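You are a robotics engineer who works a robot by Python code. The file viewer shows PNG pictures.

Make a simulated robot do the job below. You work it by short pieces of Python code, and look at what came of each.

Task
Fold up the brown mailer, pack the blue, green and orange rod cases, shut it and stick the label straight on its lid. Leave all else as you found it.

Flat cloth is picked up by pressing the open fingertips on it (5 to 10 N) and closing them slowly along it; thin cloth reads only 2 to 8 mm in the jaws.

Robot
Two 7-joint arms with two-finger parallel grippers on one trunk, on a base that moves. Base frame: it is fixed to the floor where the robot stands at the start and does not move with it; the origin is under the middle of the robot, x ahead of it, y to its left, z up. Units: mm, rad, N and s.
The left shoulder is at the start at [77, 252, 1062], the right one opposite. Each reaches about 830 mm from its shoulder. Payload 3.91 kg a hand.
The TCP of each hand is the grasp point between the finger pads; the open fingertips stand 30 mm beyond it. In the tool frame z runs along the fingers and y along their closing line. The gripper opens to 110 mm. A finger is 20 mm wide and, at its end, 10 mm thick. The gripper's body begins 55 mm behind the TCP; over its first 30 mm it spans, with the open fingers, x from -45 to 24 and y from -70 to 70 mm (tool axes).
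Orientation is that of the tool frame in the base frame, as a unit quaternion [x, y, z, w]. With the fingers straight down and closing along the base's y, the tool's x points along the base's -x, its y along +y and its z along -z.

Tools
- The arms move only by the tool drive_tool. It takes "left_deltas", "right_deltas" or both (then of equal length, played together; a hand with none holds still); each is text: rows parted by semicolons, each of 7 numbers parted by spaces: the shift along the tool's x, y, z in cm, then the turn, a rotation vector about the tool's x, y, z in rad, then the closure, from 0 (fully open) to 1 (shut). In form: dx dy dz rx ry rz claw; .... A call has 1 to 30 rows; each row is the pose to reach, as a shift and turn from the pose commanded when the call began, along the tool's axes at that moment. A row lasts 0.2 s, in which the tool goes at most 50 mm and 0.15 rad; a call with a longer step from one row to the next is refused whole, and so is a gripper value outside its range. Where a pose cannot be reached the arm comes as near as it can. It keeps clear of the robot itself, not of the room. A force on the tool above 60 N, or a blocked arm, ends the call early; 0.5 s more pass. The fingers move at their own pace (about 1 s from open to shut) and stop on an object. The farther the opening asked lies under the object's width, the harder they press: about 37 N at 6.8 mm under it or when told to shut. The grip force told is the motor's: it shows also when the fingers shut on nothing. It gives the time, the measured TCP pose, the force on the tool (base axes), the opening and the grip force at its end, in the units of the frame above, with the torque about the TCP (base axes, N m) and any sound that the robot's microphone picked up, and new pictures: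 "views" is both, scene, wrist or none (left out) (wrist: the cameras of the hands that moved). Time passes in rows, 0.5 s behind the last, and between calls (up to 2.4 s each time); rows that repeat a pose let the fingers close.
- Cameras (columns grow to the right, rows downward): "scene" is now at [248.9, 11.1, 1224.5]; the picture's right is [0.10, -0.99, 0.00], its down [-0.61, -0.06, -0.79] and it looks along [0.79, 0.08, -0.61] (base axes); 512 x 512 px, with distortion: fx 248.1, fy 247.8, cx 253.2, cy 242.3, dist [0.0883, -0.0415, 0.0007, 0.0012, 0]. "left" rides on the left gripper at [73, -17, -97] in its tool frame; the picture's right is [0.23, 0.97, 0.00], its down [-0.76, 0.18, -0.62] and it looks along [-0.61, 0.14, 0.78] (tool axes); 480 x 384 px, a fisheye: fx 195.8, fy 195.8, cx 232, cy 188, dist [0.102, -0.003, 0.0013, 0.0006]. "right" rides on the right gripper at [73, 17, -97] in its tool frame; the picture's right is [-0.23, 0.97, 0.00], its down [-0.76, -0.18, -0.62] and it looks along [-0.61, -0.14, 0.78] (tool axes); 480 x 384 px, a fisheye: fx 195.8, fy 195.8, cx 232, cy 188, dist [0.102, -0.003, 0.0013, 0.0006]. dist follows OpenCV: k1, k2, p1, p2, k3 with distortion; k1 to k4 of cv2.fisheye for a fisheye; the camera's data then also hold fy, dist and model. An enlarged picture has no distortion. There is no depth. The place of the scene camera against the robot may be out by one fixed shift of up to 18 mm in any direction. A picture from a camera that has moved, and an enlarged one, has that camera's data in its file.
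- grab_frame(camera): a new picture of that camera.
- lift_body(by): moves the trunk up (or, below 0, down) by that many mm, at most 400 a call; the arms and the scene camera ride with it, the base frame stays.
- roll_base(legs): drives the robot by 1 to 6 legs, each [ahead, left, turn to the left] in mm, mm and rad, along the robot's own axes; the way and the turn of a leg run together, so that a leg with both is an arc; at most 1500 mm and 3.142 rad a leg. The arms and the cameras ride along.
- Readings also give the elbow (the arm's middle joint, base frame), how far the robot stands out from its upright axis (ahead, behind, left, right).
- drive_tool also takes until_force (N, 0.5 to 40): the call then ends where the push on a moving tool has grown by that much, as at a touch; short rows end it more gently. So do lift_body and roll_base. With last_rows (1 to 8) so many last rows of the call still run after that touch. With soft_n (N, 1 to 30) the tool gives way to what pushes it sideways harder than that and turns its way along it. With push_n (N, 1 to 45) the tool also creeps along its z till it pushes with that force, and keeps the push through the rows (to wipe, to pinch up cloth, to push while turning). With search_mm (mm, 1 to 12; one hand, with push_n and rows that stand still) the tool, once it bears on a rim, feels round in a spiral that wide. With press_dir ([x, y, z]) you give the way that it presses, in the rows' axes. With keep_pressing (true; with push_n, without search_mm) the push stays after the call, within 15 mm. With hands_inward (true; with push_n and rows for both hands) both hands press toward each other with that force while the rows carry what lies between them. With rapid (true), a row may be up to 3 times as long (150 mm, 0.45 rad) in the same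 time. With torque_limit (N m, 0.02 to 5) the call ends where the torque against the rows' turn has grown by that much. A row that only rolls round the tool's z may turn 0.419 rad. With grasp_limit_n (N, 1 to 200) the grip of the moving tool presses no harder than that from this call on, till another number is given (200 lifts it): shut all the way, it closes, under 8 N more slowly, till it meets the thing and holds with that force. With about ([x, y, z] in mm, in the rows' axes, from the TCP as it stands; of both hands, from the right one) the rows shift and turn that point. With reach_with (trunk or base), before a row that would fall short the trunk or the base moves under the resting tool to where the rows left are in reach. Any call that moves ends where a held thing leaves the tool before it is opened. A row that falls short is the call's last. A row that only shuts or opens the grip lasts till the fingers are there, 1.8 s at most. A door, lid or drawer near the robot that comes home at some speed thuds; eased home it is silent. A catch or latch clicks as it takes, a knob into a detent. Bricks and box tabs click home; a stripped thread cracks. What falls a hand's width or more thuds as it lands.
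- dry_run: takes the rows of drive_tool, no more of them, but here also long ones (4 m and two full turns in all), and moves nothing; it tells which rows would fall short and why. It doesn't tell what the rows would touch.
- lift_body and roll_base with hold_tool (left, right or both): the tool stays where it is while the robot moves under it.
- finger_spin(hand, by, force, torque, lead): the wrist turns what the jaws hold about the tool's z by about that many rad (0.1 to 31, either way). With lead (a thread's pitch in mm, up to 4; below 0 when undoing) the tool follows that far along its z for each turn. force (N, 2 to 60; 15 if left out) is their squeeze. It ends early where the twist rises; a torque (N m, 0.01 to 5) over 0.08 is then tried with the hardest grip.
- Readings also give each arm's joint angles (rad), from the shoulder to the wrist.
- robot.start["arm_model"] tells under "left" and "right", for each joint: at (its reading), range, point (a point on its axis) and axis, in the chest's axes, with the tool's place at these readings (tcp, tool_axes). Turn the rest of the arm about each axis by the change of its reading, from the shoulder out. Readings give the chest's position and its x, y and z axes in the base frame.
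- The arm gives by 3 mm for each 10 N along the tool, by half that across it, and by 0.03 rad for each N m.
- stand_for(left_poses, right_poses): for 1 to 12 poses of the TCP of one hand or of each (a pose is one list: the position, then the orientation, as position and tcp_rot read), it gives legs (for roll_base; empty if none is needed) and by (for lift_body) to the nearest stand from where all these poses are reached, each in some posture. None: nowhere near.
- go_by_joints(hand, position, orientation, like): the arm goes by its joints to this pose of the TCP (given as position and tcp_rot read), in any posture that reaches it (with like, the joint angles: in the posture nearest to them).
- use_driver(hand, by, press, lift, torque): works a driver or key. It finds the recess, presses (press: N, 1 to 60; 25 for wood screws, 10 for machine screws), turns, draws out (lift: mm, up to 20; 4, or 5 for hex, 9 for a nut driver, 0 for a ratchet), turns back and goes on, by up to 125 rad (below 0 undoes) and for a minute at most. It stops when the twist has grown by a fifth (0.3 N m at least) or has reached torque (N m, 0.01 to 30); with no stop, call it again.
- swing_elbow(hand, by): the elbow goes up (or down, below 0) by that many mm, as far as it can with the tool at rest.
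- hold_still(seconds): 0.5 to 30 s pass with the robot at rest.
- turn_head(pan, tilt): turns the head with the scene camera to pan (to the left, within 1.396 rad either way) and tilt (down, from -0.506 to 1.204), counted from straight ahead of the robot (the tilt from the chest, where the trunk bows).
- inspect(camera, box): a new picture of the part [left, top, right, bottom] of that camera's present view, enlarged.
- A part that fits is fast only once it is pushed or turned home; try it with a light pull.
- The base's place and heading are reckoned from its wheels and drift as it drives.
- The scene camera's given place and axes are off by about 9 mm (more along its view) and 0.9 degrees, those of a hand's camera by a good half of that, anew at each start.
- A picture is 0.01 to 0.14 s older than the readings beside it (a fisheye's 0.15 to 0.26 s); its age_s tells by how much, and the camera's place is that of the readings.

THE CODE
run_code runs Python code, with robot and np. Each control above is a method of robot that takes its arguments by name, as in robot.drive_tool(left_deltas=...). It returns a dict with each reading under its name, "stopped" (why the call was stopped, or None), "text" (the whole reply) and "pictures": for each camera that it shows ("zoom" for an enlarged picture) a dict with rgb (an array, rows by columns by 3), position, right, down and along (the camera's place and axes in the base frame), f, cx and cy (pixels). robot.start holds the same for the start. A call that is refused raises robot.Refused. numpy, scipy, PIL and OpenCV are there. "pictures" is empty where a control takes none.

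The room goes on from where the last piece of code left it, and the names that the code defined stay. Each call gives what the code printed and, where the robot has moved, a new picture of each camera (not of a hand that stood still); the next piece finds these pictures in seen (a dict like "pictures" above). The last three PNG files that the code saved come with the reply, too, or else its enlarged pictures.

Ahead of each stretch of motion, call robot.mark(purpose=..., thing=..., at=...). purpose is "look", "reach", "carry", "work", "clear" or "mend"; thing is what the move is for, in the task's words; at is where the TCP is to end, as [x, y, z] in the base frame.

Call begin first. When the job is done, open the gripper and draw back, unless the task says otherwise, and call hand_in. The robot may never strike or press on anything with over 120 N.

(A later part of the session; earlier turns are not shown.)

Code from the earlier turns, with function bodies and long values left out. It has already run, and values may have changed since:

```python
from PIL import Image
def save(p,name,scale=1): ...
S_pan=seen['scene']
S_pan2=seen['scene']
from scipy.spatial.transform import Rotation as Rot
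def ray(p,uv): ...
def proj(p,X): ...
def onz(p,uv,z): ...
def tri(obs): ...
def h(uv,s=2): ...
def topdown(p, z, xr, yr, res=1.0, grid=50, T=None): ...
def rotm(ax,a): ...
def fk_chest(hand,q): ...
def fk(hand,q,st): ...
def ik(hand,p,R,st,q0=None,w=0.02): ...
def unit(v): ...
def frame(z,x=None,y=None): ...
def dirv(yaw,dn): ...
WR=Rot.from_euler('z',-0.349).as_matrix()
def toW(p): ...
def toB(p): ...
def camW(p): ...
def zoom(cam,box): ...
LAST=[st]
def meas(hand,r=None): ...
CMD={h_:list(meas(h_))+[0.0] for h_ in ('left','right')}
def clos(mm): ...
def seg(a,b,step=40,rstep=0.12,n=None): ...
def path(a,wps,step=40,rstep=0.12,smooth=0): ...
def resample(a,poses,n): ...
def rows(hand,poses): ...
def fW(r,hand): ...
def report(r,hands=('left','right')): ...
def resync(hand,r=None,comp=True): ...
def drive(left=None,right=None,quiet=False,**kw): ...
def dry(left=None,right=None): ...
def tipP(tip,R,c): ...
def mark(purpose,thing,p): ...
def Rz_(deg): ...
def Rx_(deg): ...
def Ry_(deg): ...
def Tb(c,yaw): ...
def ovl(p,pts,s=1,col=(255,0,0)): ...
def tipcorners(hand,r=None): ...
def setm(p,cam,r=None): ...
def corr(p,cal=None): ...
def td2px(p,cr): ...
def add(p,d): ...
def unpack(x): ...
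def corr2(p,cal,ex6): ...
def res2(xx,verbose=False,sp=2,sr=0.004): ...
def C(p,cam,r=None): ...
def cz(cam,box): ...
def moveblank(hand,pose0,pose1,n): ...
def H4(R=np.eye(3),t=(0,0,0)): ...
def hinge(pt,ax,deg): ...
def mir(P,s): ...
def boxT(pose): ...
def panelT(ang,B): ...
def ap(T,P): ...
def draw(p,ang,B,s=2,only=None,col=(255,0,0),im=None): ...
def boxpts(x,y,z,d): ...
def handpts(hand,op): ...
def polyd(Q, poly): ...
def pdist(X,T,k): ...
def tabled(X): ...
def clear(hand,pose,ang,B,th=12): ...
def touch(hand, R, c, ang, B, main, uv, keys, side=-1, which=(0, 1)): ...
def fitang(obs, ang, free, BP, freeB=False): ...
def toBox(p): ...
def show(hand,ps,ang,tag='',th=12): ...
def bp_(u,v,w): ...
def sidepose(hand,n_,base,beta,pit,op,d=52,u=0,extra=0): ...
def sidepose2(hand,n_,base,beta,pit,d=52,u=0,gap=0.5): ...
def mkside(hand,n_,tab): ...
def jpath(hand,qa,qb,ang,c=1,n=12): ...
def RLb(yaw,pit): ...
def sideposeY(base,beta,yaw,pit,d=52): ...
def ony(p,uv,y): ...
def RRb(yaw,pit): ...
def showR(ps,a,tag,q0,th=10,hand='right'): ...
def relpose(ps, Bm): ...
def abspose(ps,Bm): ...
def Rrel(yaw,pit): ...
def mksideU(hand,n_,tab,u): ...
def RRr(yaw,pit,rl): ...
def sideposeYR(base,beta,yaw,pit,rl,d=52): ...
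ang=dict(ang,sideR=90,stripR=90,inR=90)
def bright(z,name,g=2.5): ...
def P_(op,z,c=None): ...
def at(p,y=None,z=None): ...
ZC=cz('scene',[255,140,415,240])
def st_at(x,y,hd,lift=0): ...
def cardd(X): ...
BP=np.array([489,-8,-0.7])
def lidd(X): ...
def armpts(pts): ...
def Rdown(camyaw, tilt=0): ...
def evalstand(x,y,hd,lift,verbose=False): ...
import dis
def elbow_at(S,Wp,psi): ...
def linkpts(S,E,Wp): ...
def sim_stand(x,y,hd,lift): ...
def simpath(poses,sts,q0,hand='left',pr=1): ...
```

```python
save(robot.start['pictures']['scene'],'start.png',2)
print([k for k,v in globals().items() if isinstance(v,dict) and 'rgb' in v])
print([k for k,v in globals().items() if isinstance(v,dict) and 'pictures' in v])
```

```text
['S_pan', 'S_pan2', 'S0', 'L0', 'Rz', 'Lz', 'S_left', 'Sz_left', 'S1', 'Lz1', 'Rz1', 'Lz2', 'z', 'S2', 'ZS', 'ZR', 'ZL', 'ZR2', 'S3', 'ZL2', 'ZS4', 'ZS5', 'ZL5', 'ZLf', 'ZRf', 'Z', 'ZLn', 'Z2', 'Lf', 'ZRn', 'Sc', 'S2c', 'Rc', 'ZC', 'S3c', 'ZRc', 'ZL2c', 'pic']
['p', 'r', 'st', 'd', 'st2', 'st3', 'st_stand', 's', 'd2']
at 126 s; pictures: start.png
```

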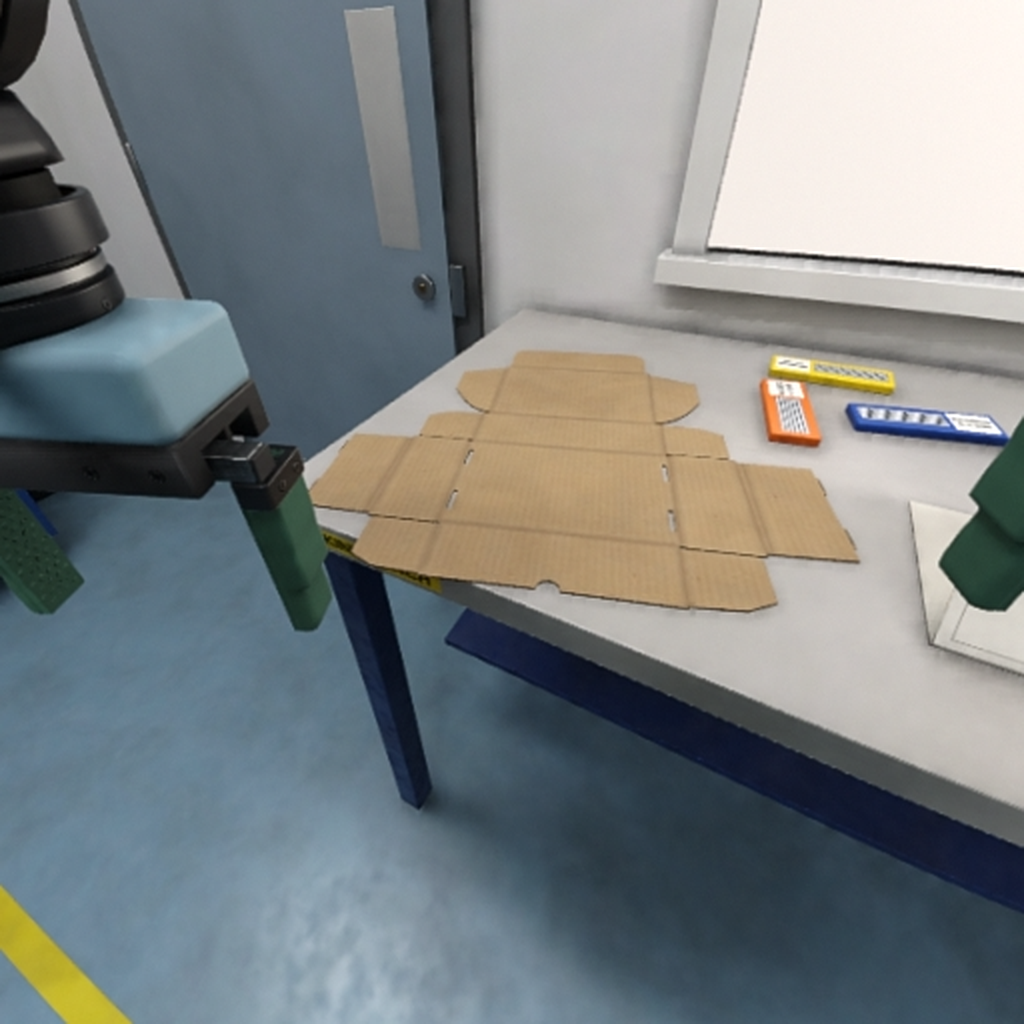

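```python
save(S_pan,'a.png',2); save(S_pan2,'b.png',2); save(ZC,'c.png',2)
for n in ['S_pan','S_pan2','ZC']:
    v=globals()[n]; print(n,{k:(v[k] if k!='rgb' else v[k].shape) for k in v})
```

```text
S_pan {'position': array([ 233.2,  -57.6, 1224.5]), 'right': array([-0.52, -0.85,  0.  ]), 'down': array([-0.52,  0.32, -0.79]), 'along': array([ 0.67, -0.41, -0.61]), 'f': 248.1, 'cx': 253.2, 'cy': 242.3, 'fy': 247.8, 'dist': array([ 0.09, -0.04,  0.  ,  0.  ,  0.  ]), 'model': 'radial', 'age_s': 0.052, 'rgb': (512, 512, 3)}
S_pan2 {'position': array([ 181.2, -110. , 1242.9]), 'right': array([-0.93, -0.36,  0.  ]), 'down': array([-0.17,  0.45, -0.88]), 'along': array([ 0.32, -0.82, -0.48]), 'f': 248.1, 'cx': 253.2, 'cy': 242.3, 'fy': 247.8, 'dist': array([ 0.09, -0.04,  0.  ,  0.  ,  0.  ]), 'model': 'radial', 'age_s': 0.022, 'rgb': (512, 512, 3)}
ZC {'position': array([ 199.73,  -40.84, 1329.72]), 'right': array([-0.29, -0.96, -0.02]), 'down': array([-0.65,  0.21, -0.73]), 'along': array([ 0.7 , -0.2 , -0.68]), 'f': 818.4, 'cx': -5.9, 'cy': 426.5, 'age_s': 0.028, 'rgb': (512, 512, 3), 'cam': 'scene', 'M': array([[-0.3 , -0.65,  0.7 ],
       [-0.95,  0.21, -0.22],
       [-0.  , -0.73, -0.68]])}
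at 126 s; pictures: a.png, b.png, c.png
```

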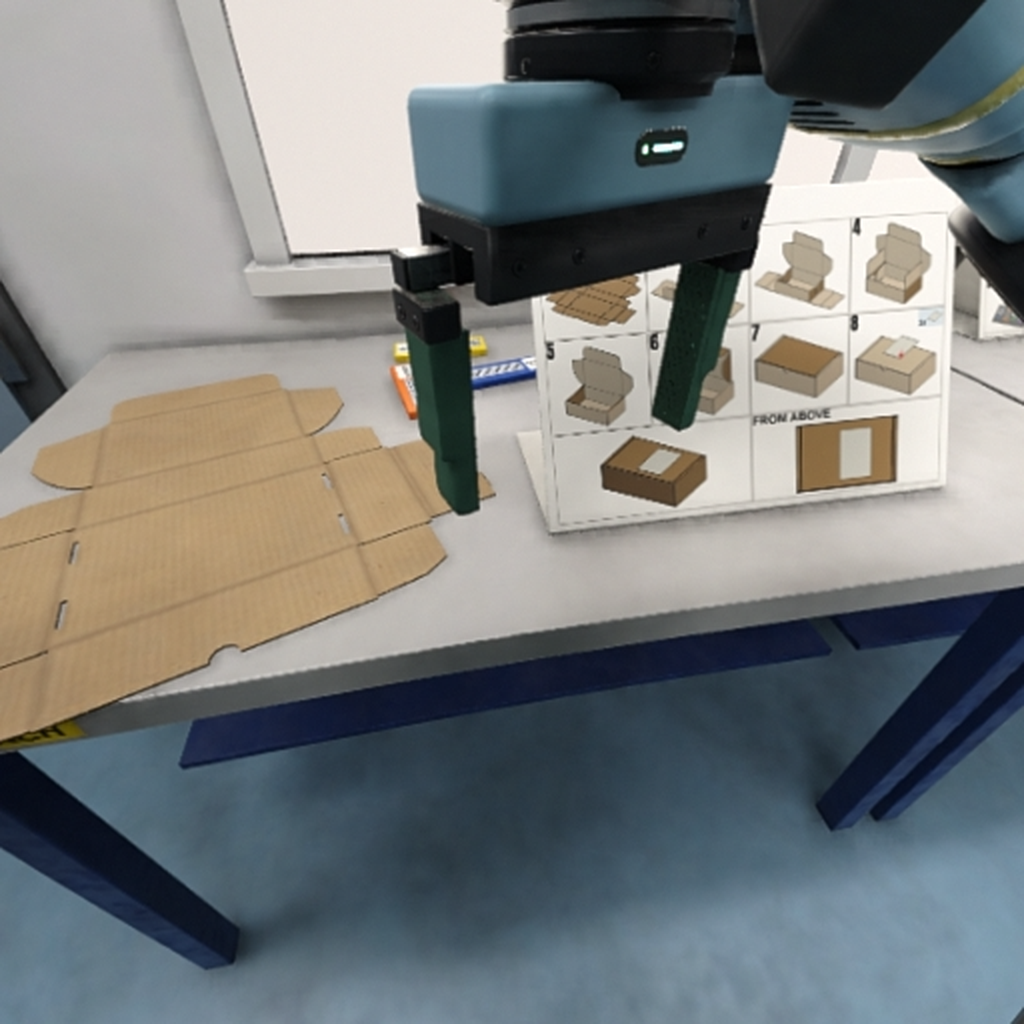

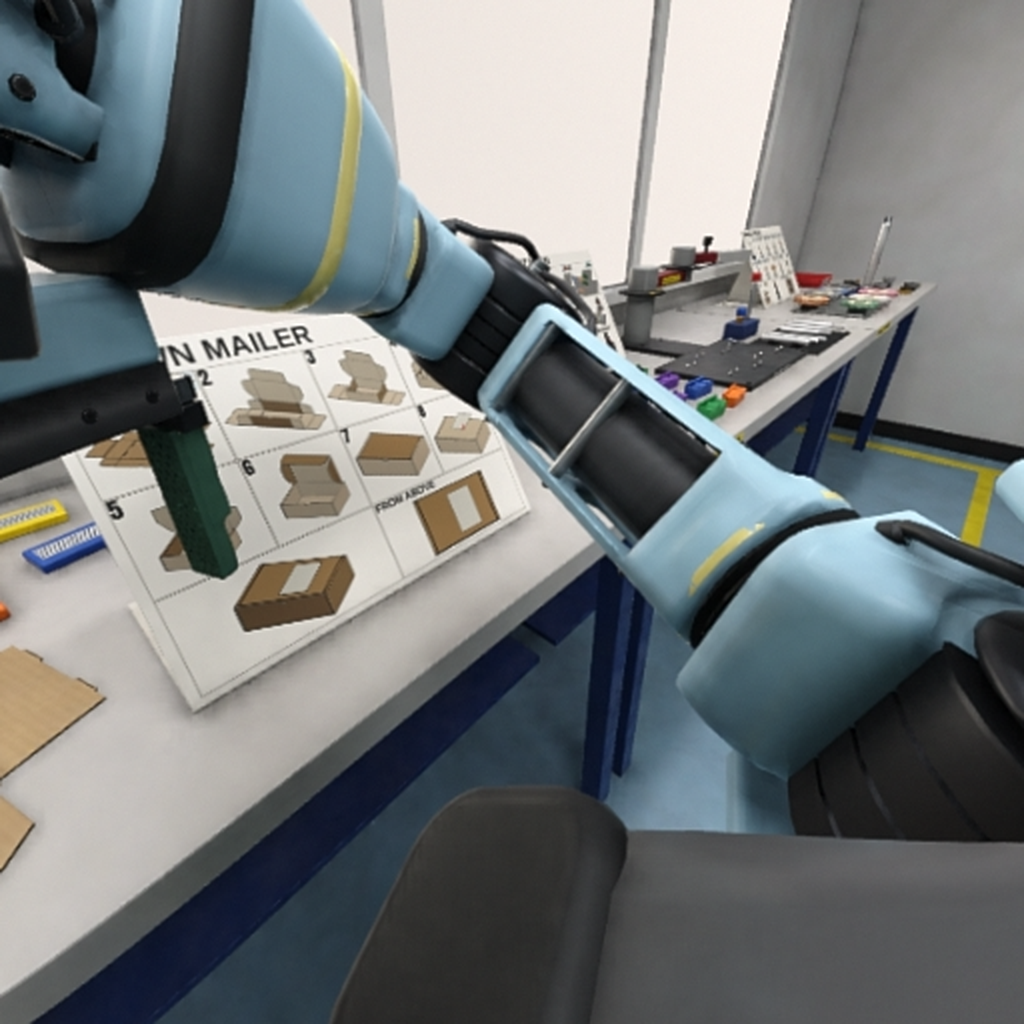

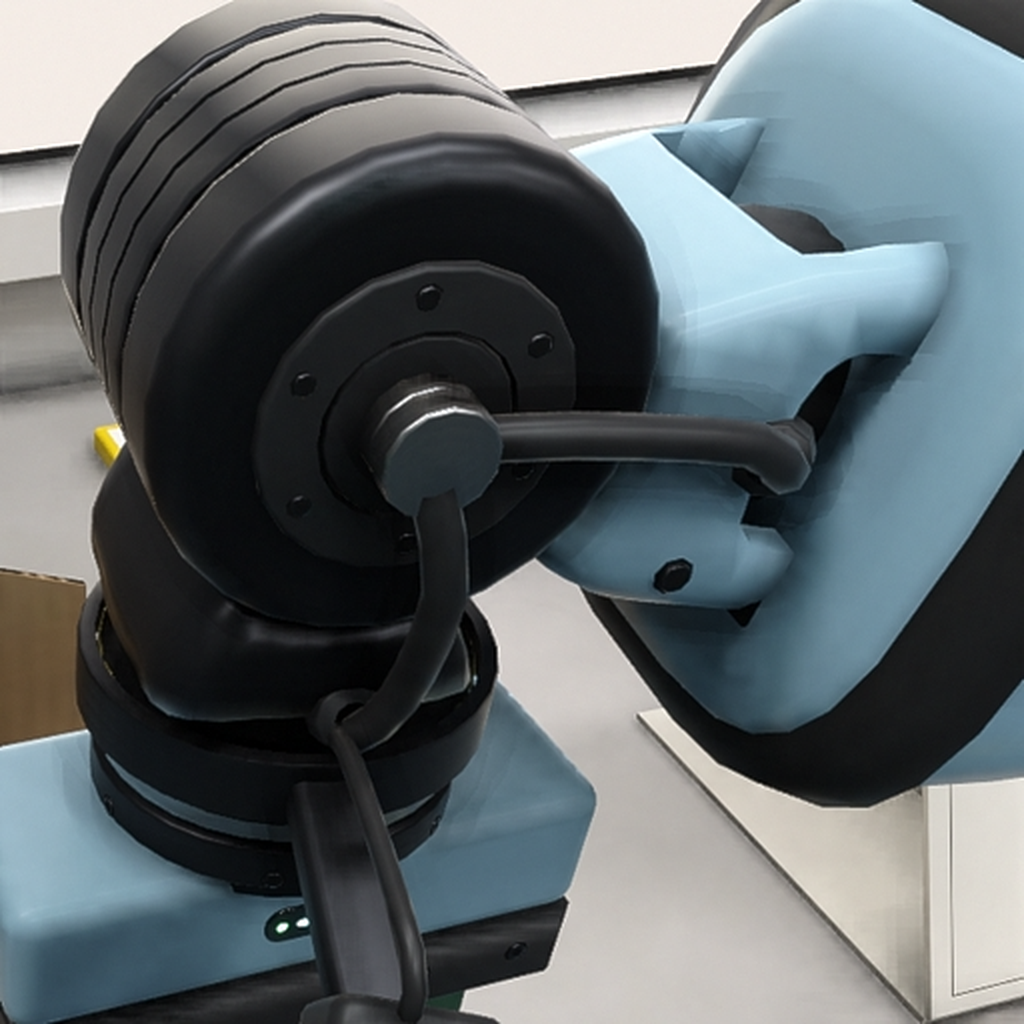

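```python
S2p=(210,-635,-20,65)
q=np.array(LAST[0]['left_joint angles'])
pr0=[np.array([200,425,1020.]),Rdown(205),0.3]
o=simpath(path(CMD['left'],[[np.array([340,300,1030.]),Rdown(195),.35],pr0],step=60,rstep=.3),LAST[0],q,pr=3)
def rel2W(ps,x,y,hd,lift): return [np.array([x,y,lift])+Rz_(hd)@ps[0],Rz_(hd)@ps[1],ps[2]]
p0=rel2W(pr0,*S2p); print(p0[0])
s=st_at(*S2p)
Rg=Rdown(83,25); print(Rg)
wp=[[np.array([640,-345,1040.]),Rdown(187),.4],[np.array([790,-360,980.]),Rdown(189),.4],[np.array([806,-360,893.]),Rdown(189),.4],
    [np.array([790,-360,980.]),Rdown(189),.4],[np.array([620,-335,1000.]),Rdown(160),.4],[np.array([510,-260,1000.]),Rdown(120),.4],[np.array([485,-100,1000.]),Rdown(90),.4],[np.array([489,-8,990.]),Rdown(90),.4],[np.array([489,-8,897.]),Rdown(90),.4],
    [np.array([489,-8,990.]),Rdown(90),.4],[np.array([485,-100,1000.]),Rdown(90),.4],[np.array([510,-260,1000.]),Rdown(90),.4],[np.array([620,-335,1000.]),Rdown(90),.4],[np.array([780,-420,980.]),Rdown(90),.4],[np.array([834,-600,960.]),Rg,.4],[np.array([834,-648,893.]),Rg,.4]]
o=simpath(path(p0,wp,step=60,rstep=0.3),s,o[-1][0],pr=2)
```

```text
0 [ 426.  146. 1030.] [ 2.2   0.69 -1.75  2.03  1.73 -1.47  1.38] err 0 card 678 lid 197 elb [ 321.  435. 1246.]
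3 [ 340.  300. 1030.] [ 2.2   1.29 -1.71  2.38  1.69 -1.59  1.35] err 0 card 848 lid 319 elb [ 171.  558. 1209.]
6 [ 235.  394. 1022.] [ 1.02  2.03 -0.72  2.51  1.8  -1.27  1.  ] err 14 card 913 lid 437 elb [  -6.  554. 1301.]
7 [ 200.  425. 1020.] [ 1.35  2.14 -1.06  2.51  1.78 -1.32  0.86] err 16 card 913 lid 484 elb [ -69.  541. 1285.]
[ 543.3  -304.03 1085.  ]
[[ 0.11  0.99 -0.05]
 [ 0.9  -0.12 -0.42]
 [-0.42 -0.   -0.91]]
0 [ 592. -325. 1062.] [ 0.83  1.96 -0.73  2.45  1.67 -1.23  1.08] err 0 card 214 lid 209 elb [ 404. -101. 1353.]
2 [ 690. -350. 1020.] [-0.13  1.88  0.1   2.12  1.66 -1.14  1.09] err 0 card 174 lid 180 elb [ 504. -138. 1335.]
4 [ 790. -360.  980.] [-0.66  2.12  0.42  1.69  1.87 -0.97  0.9 ] err 0 card 209 lid 204 elb [ 581. -207. 1337.]
6 [ 806. -360.  893.] [-0.93  2.27  0.39  1.51  1.99 -0.73  0.81] err 0 card 203 lid 207 elb [ 619. -252. 1304.]
8 [ 790. -360.  980.] [-0.66  2.12  0.42  1.69  1.87 -0.97  0.9 ] err 0 card 209 lid 204 elb [ 581. -207. 1337.]
10 [ 677. -343.  993.] [-0.13  1.85  0.02  2.15  1.58 -1.1   0.8 ] err 0 card 165 lid 164 elb [ 500. -132. 1322.]
12 [ 583. -310. 1000.] [ 0.72  1.93 -0.9   2.43  1.47 -1.05  0.42] err 0 card 200 lid 176 elb [ 416. -102. 1345.]
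14 [ 510. -260. 1000.] [ 1.07  2.17 -1.39  2.51  1.44 -0.95 -0.28] err 10 card 273 lid 162 elb [ 323.  -98. 1369.]
16 [ 493. -153. 1000.] [ 1.09  2.37 -1.57  2.32  1.62 -0.81 -1.11] err 0 card 336 lid 121 elb [ 271. -118. 1400.]
18 [487. -54. 995.] [ 0.98  2.35 -1.64  2.01  1.95 -0.7  -1.76] err 0 card 336 lid 117 elb [ 289. -121. 1412.]
20 [489.  -8. 944.] [ 1.09  2.2  -1.8   1.79  1.97 -0.68 -1.89] err 0 card 336 lid 107 elb [ 306.  -98. 1365.]
22 [489.  -8. 944.] [ 1.09  2.2  -1.8   1.79  1.98 -0.68 -1.89] err 0 card 336 lid 107 elb [ 306.  -98. 1365.]
24 [487. -54. 995.] [ 0.98  2.35 -1.64  2.01  1.95 -0.7  -1.76] err 0 card 336 lid 117 elb [ 289. -121. 1412.]
26 [ 493. -153. 1000.] [ 1.08  2.37 -1.56  2.32  1.62 -0.8  -1.28] err 0 card 336 lid 121 elb [ 272. -119. 1402.]
28 [ 510. -260. 1000.] [ 1.08  2.17 -1.4   2.51  1.44 -0.96 -0.81] err 10 card 273 lid 162 elb [ 323.  -98. 1368.]
30 [ 583. -310. 1000.] [ 0.87  1.9  -1.    2.43  1.46 -1.11 -0.57] err 0 card 199 lid 172 elb [ 410.  -96. 1329.]
32 [ 660. -356.  995.] [ 1.03  1.54 -0.96  2.21  1.42 -1.42 -0.54] err 0 card 150 lid 124 elb [ 479. -112. 1236.]
34 [ 740. -399.  985.] [ 1.66  1.28 -1.58  1.92  1.46 -1.41 -0.57] err 0 card 150 lid 106 elb [ 551. -161. 1227.]
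36 [ 794. -465.  975.] [ 1.65  1.07 -1.56  1.67  1.53 -1.33 -0.65] err 0 card 161 lid 123 elb [ 597. -213. 1214.]
38 [ 820. -555.  965.] [ 1.54  0.88 -1.42  1.47  1.61 -1.23 -0.77] err 0 card 147 lid 156 elb [ 623. -265. 1183.]
40 [ 834. -624.  926.] [ 1.41  0.68 -1.3   1.26  1.59 -1.17 -0.87] err 0 card 117 lid 170 elb [ 633. -323. 1141.]
41 [ 834. -648.  893.] [ 1.36  0.58 -1.27  1.16  1.53 -1.14 -0.9 ] err 0 card 100 lid 185 elb [ 632. -351. 1120.]
at 126 s; pictures: none, as the robot has not moved
```

```python
S2p=(185,-640,-20,65)
pr0=[np.array([228,440,1010.]),Rdown(206),clos(74)]
L=path(CMD['left'],[[np.array([370,290,1025.]),Rdown(193),clos(70)],pr0],step=45,smooth=2)
print(len(L)); dry(left=L)
def leg_to(x,y,hd):
    r=LAST[0]; b=r['robot x, y, heading']; cur=toW([b[0],b[1],0]); h0=b[2]+0.349
    D=Rz_(-np.degrees(h0))@(np.array([x,y,0.])-cur); th=np.radians(hd)-h0
    k=1 if abs(th)<1e-6 else (th/2)/np.sin(th/2)
    v=k*Rz_(-np.degrees(th/2))@D
    return [float(v[0]),float(v[1]),float(th)]
print(leg_to(*S2p[:3]))
lg=leg_to(*S2p[:3])
# sweep of both hands along the arc
for t in np.linspace(0,1,9)[1:]:
    th=lg[2]*t; k=np.sin(th/2)/(th/2); o_=k*Rz_(np.degrees(th/2))@np.array([lg[0]*t,lg[1]*t,0])
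    l=rel2W(pr0,o_[0],o_[1],np.degrees(th),65); r_=rel2W(CMD['right'],o_[0],o_[1],np.degrees(th),65)
    print(round(t,2),o_.round(),l[0].round(),r_[0].round(),'lidL %.0f lidR %.0f cardR %.0f'%(lidd(np.array([l[0],l[0]+[0,0,70]])).min(),lidd(np.array([r_[0],r_[0]+[0,0,70]])).min(),cardd(np.array([r_[0]-[0,0,30],r_[0]+[0,0,55]])).min()))
```

```text
10
DRY: every row is in reach
[294.6078799027358, -601.4374625845944, -0.3490658503988659]
0.12 [ 35. -76.   0.] [ 282.  354. 1075.] [ 428. -243. 1095.] lidL 352 lidR 173 cardR 291
0.25 [  67. -153.    0.] [ 332.  265. 1075.] [ 452. -338. 1095.] lidL 266 lidR 207 cardR 201
0.38 [  95. -232.    0.] [ 379.  174. 1075.] [ 472. -433. 1095.] lidL 201 lidR 276 cardR 126
0.5 [ 120. -312.    0.] [ 421.   82. 1075.] [ 488. -529. 1095.] lidL 169 lidR 361 cardR 98
0.62 [ 142. -393.    0.] [ 460.  -13. 1075.] [ 500. -626. 1095.] lidL 129 lidR 452 cardR 88
0.75 [ 160. -475.    0.] [ 494. -109. 1075.] [ 507. -723. 1095.] lidL 94 lidR 546 cardR 81
0.88 [ 174. -557.    0.] [ 524. -206. 1075.] [ 510. -821. 1095.] lidL 69 lidR 642 cardR 79
1.0 [ 185. -640.    0.] [ 549. -305. 1075.] [ 509. -918. 1095.] lidL 127 lidR 739 cardR 80
at 126 s; pictures: scene
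```

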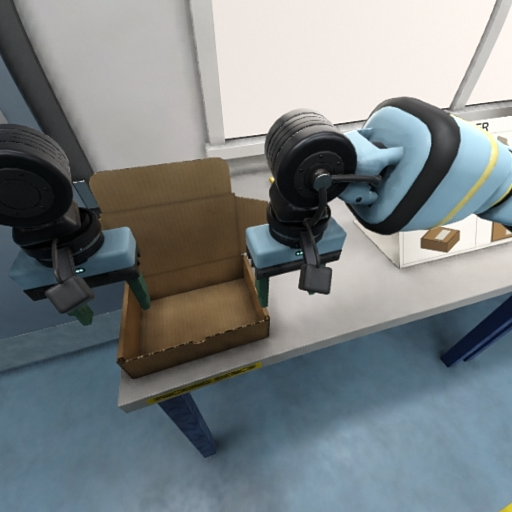

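```python
pr0=[np.array([218,450,1010.]),Rdown(206),clos(74)]
L=path(CMD['left'],[[np.array([365,295,1025.]),Rdown(193),clos(70)],pr0],step=45,smooth=2)
mark('reach','orange rod case',[806,-360,893])
r=drive(left=L)
r=robot.lift_body(by=65); LAST[0]=r; print(r['stopped']); report(r)
print(toW(r['left_elbow']),toW(r['right_elbow']),r['trunk travel left (down, up)'])
```

```text
t 128.9 stopped: None
  left tcp [ 219.28  451.93 1009.4 ] tip [219.3 452.2 979.4] err [ 1.28  1.93 -0.6 ] rerr 0.014 F [ 1.01 -1.02  0.1 ] open 74.2 grip 0.0 q [1.74, 2.05, -1.38, 2.49, 1.63, -1.51, 0.9] elb [ -68.78  561.85 1218.5 ]
  right tcp [ 400.7  -150.45 1031.3 ] tip [ 400.61 -150.28 1001.3 ] err [ 0.7  -0.45  1.3 ] rerr 0.008 F [-0.05 -0.44  0.  ] open 66.2 grip 0.0 q [1.82, 0.68, -1.32, 2.11, -1.56, 1.77, -1.72] elb [ 323.99 -444.08 1158.9 ]
  > left joints allow a turn about the tool's z of: [3.84, -2.094]
None
t 130.2 stopped: None
  left tcp [ 221.49  453.16 1073.4 ] tip [ 221.26  453.39 1043.4 ] err [ 3.49  3.16 63.4 ] rerr 0.014 F [0.06 0.13 0.4 ] open 74.2 grip 0.0 q [0.85, 2.0, -0.89, 2.38, 1.7, -1.25, 0.93] elb [ -50.45  559.16 1358.8 ]
  right tcp [ 402.71 -148.65 1093.5 ] tip [ 402.33 -148.6  1063.5 ] err [ 2.71  1.35 63.5 ] rerr 0.013 F [-0.81  0.77 -0.7 ] open 66.2 grip 0.1 q [1.53, 0.62, -1.26, 1.94, -1.63, 1.82, -1.85] elb [ 290.44 -429.68 1209.7 ]
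[ -50.45  559.16 1358.8 ] [ 290.44 -429.68 1209.7 ] [-508.0, 6.0]
at 130 s; pictures: scene, right, left
```

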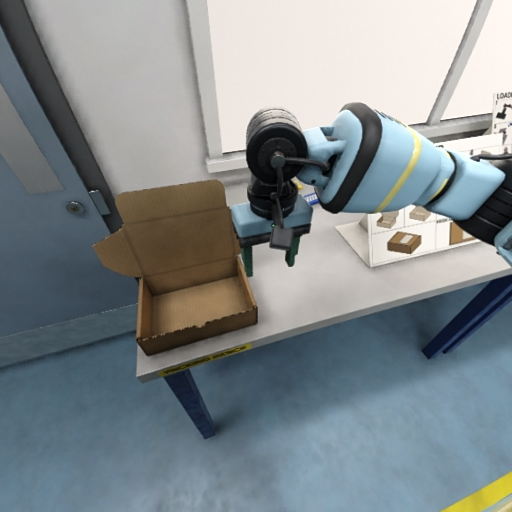

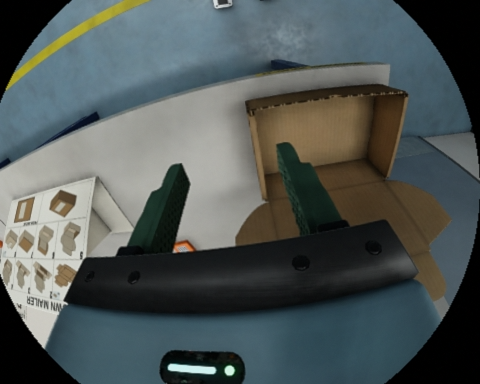

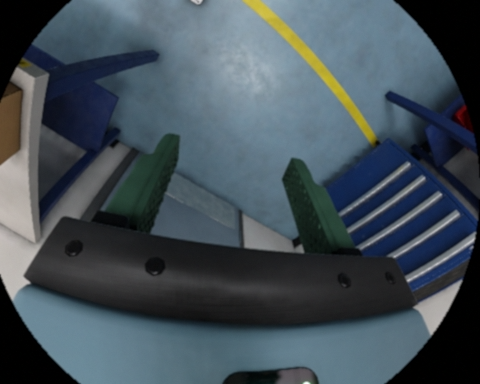

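```python
lg=leg_to(185,-640,-20)
r=robot.roll_base(legs=[lg]); LAST[0]=r; print(r['text'])
b=r['robot x, y, heading']; print(toW([b[0],b[1],0]),np.degrees(b[2]+0.349))
for h_ in('left','right'): print(h_,meas(h_)[0],toW(r[h_+'_elbow']))
```

```text
clock: 136.3
left_position: [657.1, -110.1, 1074.6]
left_tcp_rot: [0.122, 0.993, 0.004, 0.0]
left_force: [-0.6, 0.0, -0.2]
left_ft_torque: [-0.01, -0.02, 0.04]
left_opening: 74.2
left_gripper_force: 0.0
left_joint angles: [0.852, 2.007, -0.888, 2.384, 1.702, -1.251, 0.93]
left_elbow: [514.6, 147.6, 1357.6]
right_position: [412.3, -687.7, 1094.9]
right_tcp_rot: [0.342, 0.94, 0.002, -0.003]
right_force: [-0.7, 0.5, -0.4]
right_ft_torque: [0.01, 0.02, 0.04]
right_opening: 66.2
right_gripper_force: 0.0
right_joint angles: [1.531, 0.621, -1.257, 1.944, -1.632, 1.817, -1.85]
right_elbow: [148.1, -830.8, 1210.5]
trunk travel left (down, up): [-509.0, 5.0]
robot x, y, heading: [196.7, -321.7, -0.697]
stands out: [449.0, 280.0, 637.0, 494.0]
chest position: [187.9, -312.8, 1258.3]
chest axes: [[0.758, -0.6361, -0.1447], [0.6428, 0.766, 0.0002], [0.1107, -0.0932, 0.9895]]
head pan, tilt: [-0.302, 0.75]
[ 176.08 -633.9     0.  ] -19.938931270552647
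left [ 536.37 -277.62 1074.6 ] [ 314.34  -84.18 1357.6 ]
right [ 503.84 -904.11 1094.9 ] [  304.5  -1128.93  1210.5 ]
at 136 s; pictures: scene, right, left
```

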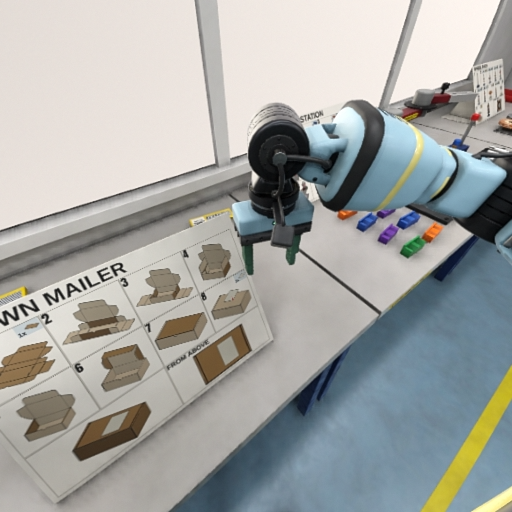

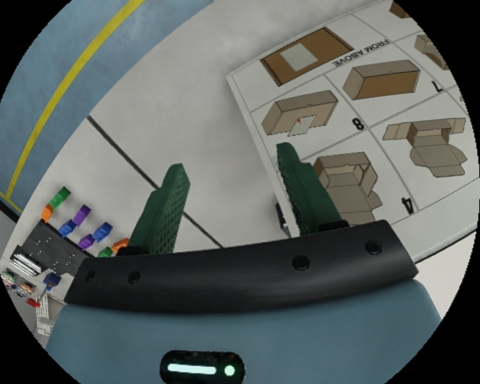

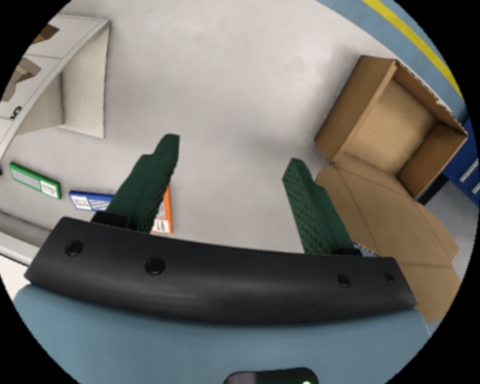

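```python
for h_ in('left','right'): resync(h_)
CMD['left'][2]=clos(74); CMD['right'][2]=clos(66)
Za=cz('scene',[165,175,265,275]); save(Za,'a.png',2)
Zb=cz('scene',[150,270,280,400]); save(Zb,'b.png',2)
Zc=cz('right',[240,170,330,260]); bright(Zc,'c.png',1.5)
```

```text
at 136 s; pictures: a.png, b.png, c.png
```

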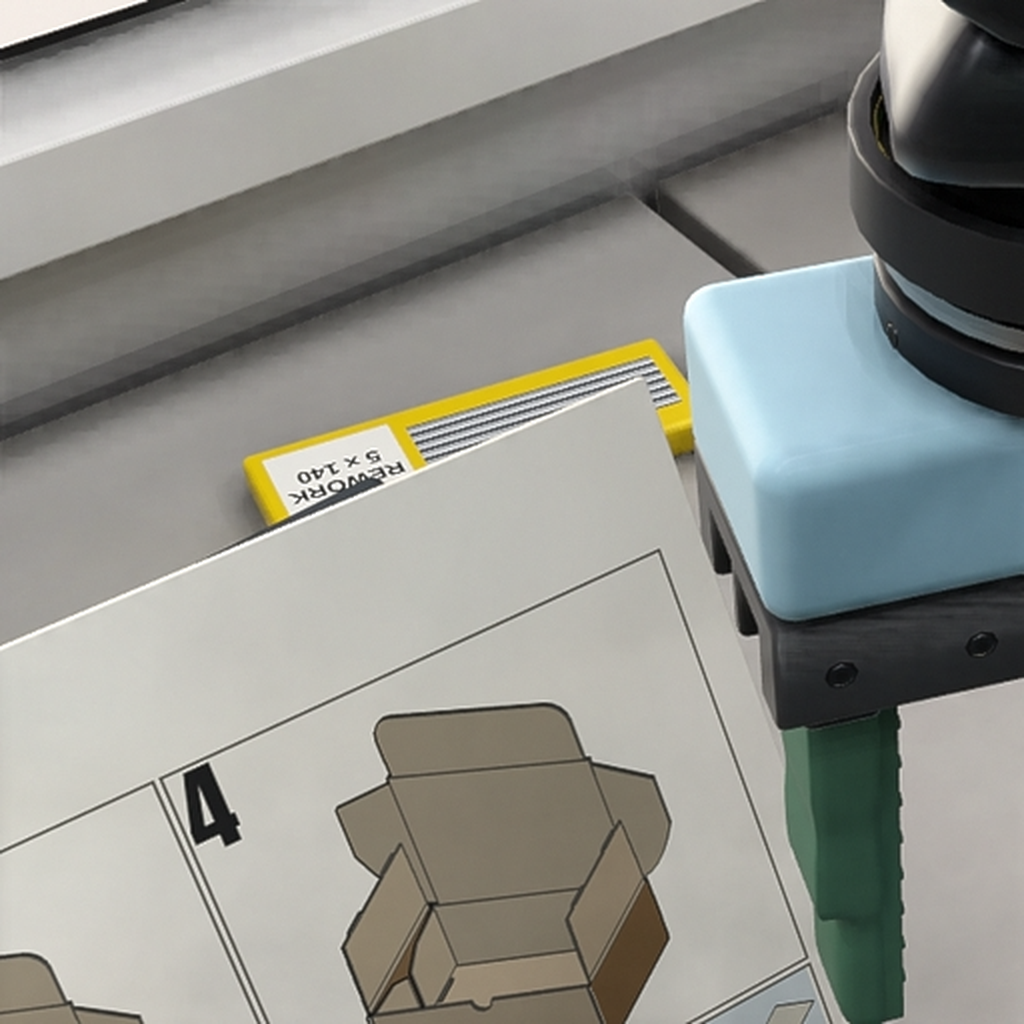

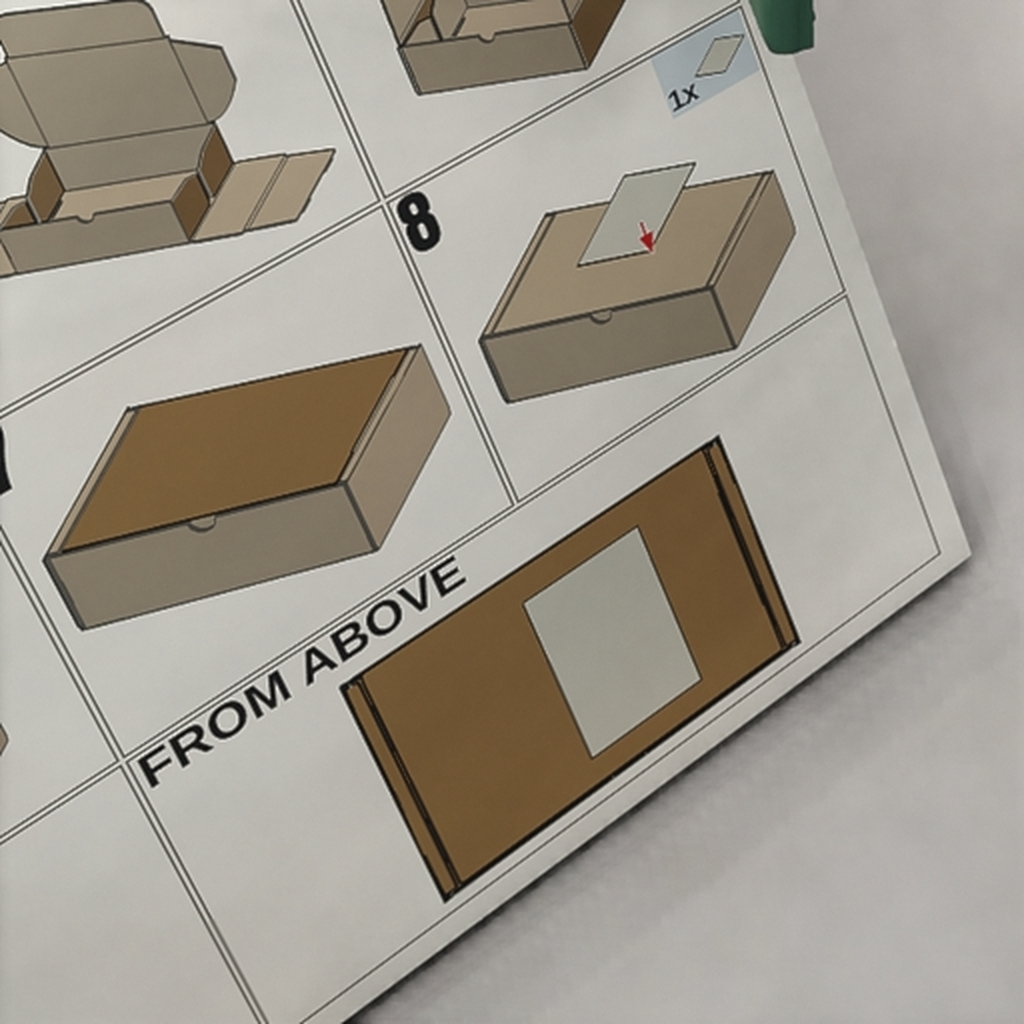

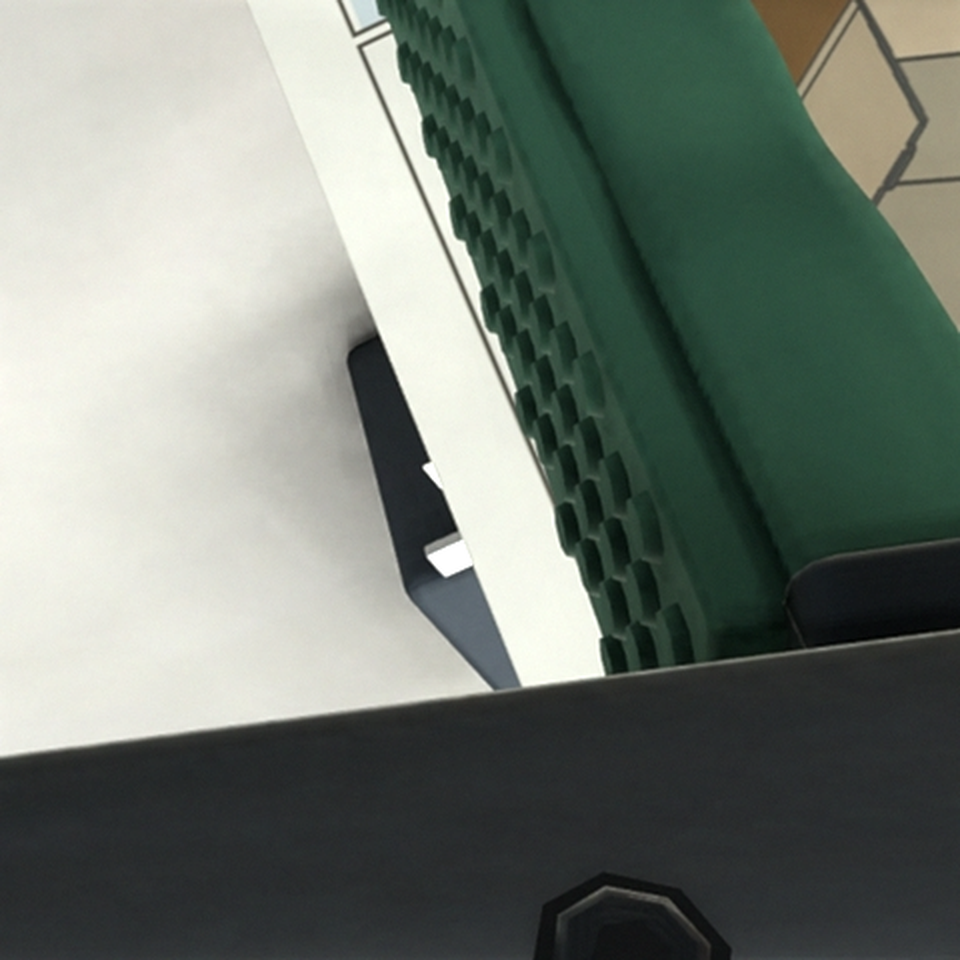

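```python
import cv2
print('card BR',onz(Zb,(970/2,553/2),860),' TR',onz(Za,(640/2,377/2),1126))
Sc2=C(robot.grab_frame(camera='scene')['pictures']['scene'],'scene')
print('card BL',onz(Sc2,(55,503),860))
print('stand corner bottom',onz(Zc,(348/2,358/2),860),'top@990',onz(Zc,(405/2,592/2),990))
b0=onz(Zc,(348/2,358/2),860)
for z_ in (950,960,970,980,990): print(z_,onz(Zc,(405/2,592/2),z_),onz(Zc,(424/2,465/2),z_),onz(Zc,(425/2,550/2),z_),onz(Za,(375/2,480/2),z_))
src=np.array([[340,687],[718,436],[800,642],[445,902]],np.float32); dst=np.array([[77.5,123],[77.5,-123],[-77.5,-123],[-77.5,123]],np.float32)
H=cv2.getPerspectiveTransform(src,dst)
print(cv2.perspectiveTransform(np.array([[[523,603],[637,526],[703,680],[592,759]]],np.float32),H))
```

```text
card BR [[ 470.95 -897.83  860.  ]]  TR [[ 621.87 -898.37 1126.  ]]
card BL [[ 476.83 -470.49  860.  ]]
stand corner bottom [[ 755.95 -942.65  860.  ]] top@990 [[ 683.11 -925.17  990.  ]]
950 [[ 731.7  -937.49  950.  ]] [[ 701.44 -920.64  950.  ]] [[ 722.66 -929.53  950.  ]] [[ 839.42 -928.8   950.  ]]
960 [[ 719.55 -934.41  960.  ]] [[ 690.58 -918.28  960.  ]] [[ 710.9  -926.79  960.  ]] [[ 827.23 -924.01  960.  ]]
970 [[ 707.41 -931.33  970.  ]] [[ 679.71 -915.91  970.  ]] [[ 699.13 -924.05  970.  ]] [[ 815.04 -919.23  970.  ]]
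980 [[ 695.26 -928.25  980.  ]] [[ 668.85 -913.55  980.  ]] [[ 687.37 -921.3   980.  ]] [[ 802.85 -914.44  980.  ]]
990 [[ 683.11 -925.17  990.  ]] [[ 657.98 -911.18  990.  ]] [[ 675.6  -918.56  990.  ]] [[ 790.66 -909.66  990.  ]]
[[[ 56.98  17.93]
  [ 57.13 -58.23]
  [-58.04 -59.  ]
  [-57.27  18.28]]]
at 136 s; pictures: none, as the robot has not moved
```

```python
mark('look','rod cases and mailer',CMD['left'][0])
r=robot.turn_head(pan=0.95,tilt=0.8); LAST[0]=r
Sd=C(r['pictures']['scene'],'scene'); save(Sd,'a.png',2)
Ld=C(robot.grab_frame(camera='left')['pictures']['left'],'left'); save(Ld,'b.png',2)
print(Sd['position'],Ld['position'])
```

```text
[ 284.18 -577.49 1402.09] [ 470.62 -302.28 1164.81]
at 138 s; pictures: scene, a.png, b.png
```

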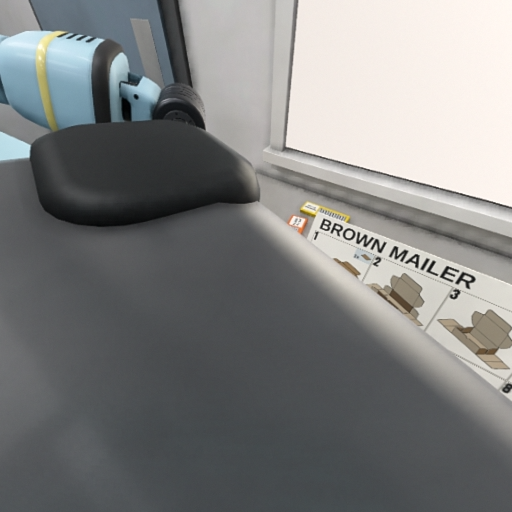

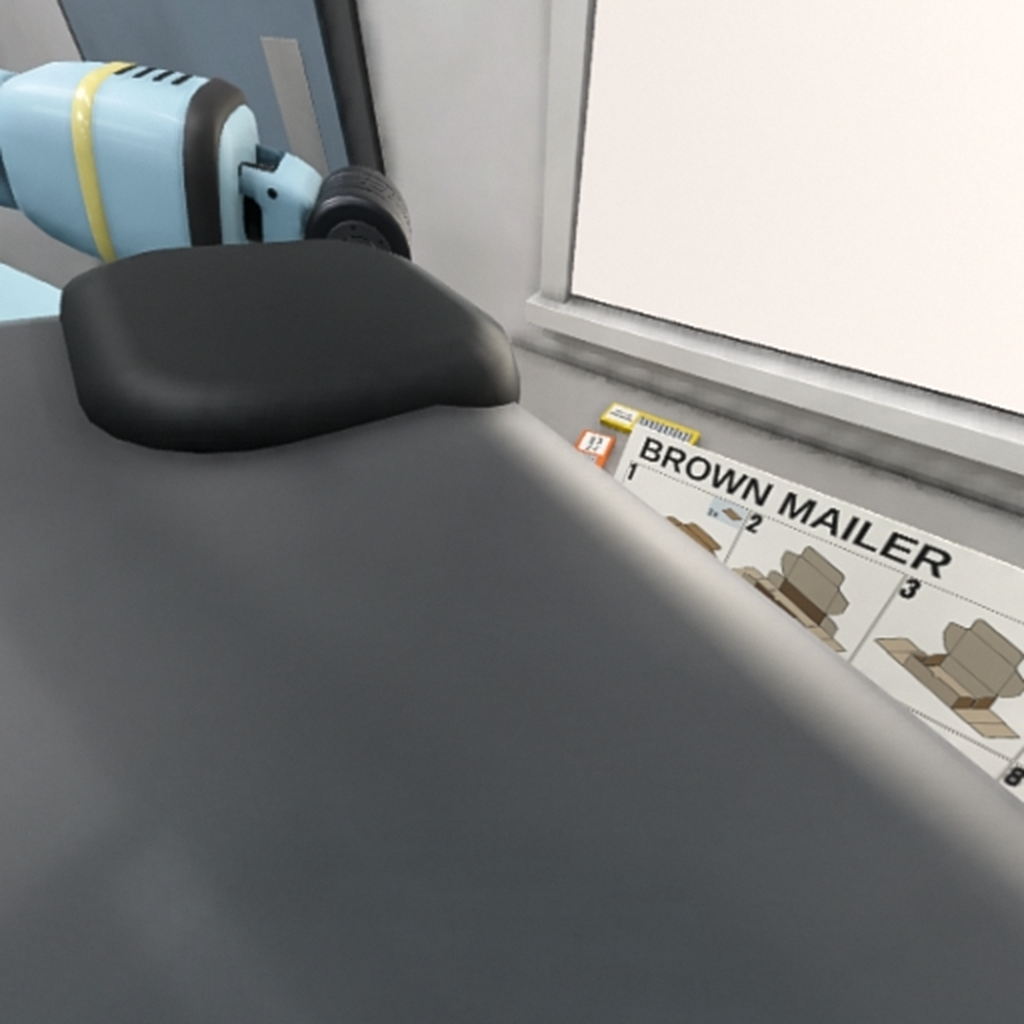

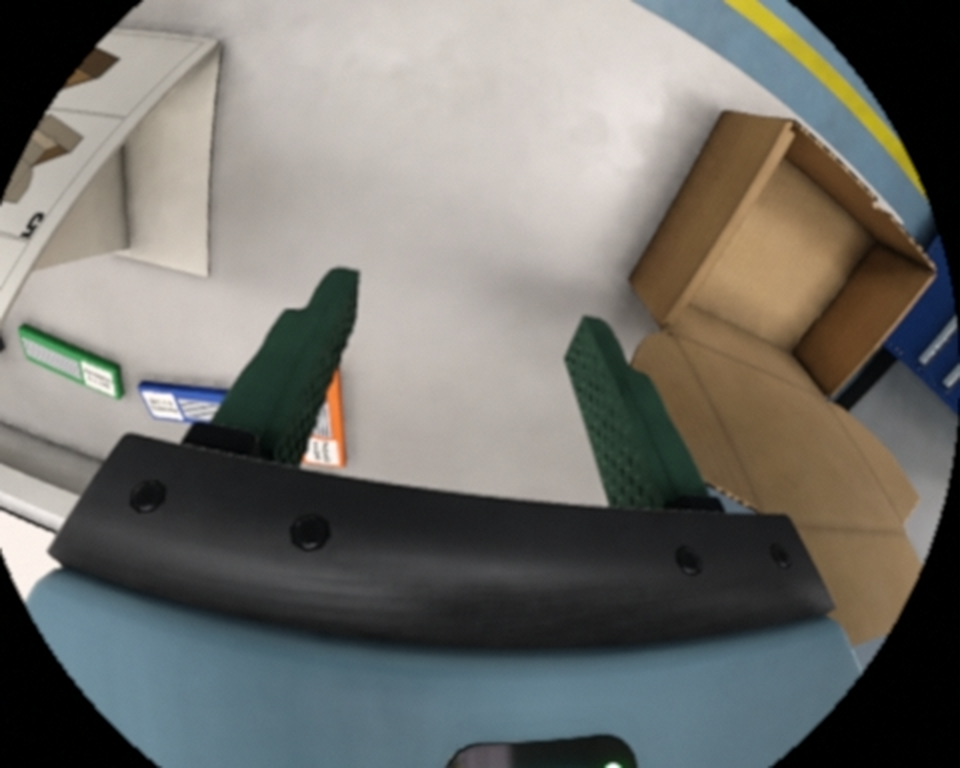

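```python
Zb=cz('left',[305,40,475,210]); Zc=cz('left',[0,130,190,250])
Zs=cz('scene',[270,185,370,285])
BP2=BP+np.array([-10,22,0]); B2=boxT(BP2)
im=draw(Zb,ang,B2,s=2); 
(im if hasattr(im,'save') else Image.fromarray(im)).save('a.png')
save(Zc,'b.png',2); save(Zs,'c.png',2)
print(Zb['rgb'].shape,Zc['rgb'].shape)
for uv in [(219,41),(207,275)]: print(onz(Ld,(uv[0]/2,uv[1]/2),860))
```

```text
(480, 480, 3) (480, 480, 3)
[[ 472.7  -477.59  860.  ]]
[[ 666.77 -481.09  860.  ]]
at 138 s; pictures: a.png, b.png, c.png
```

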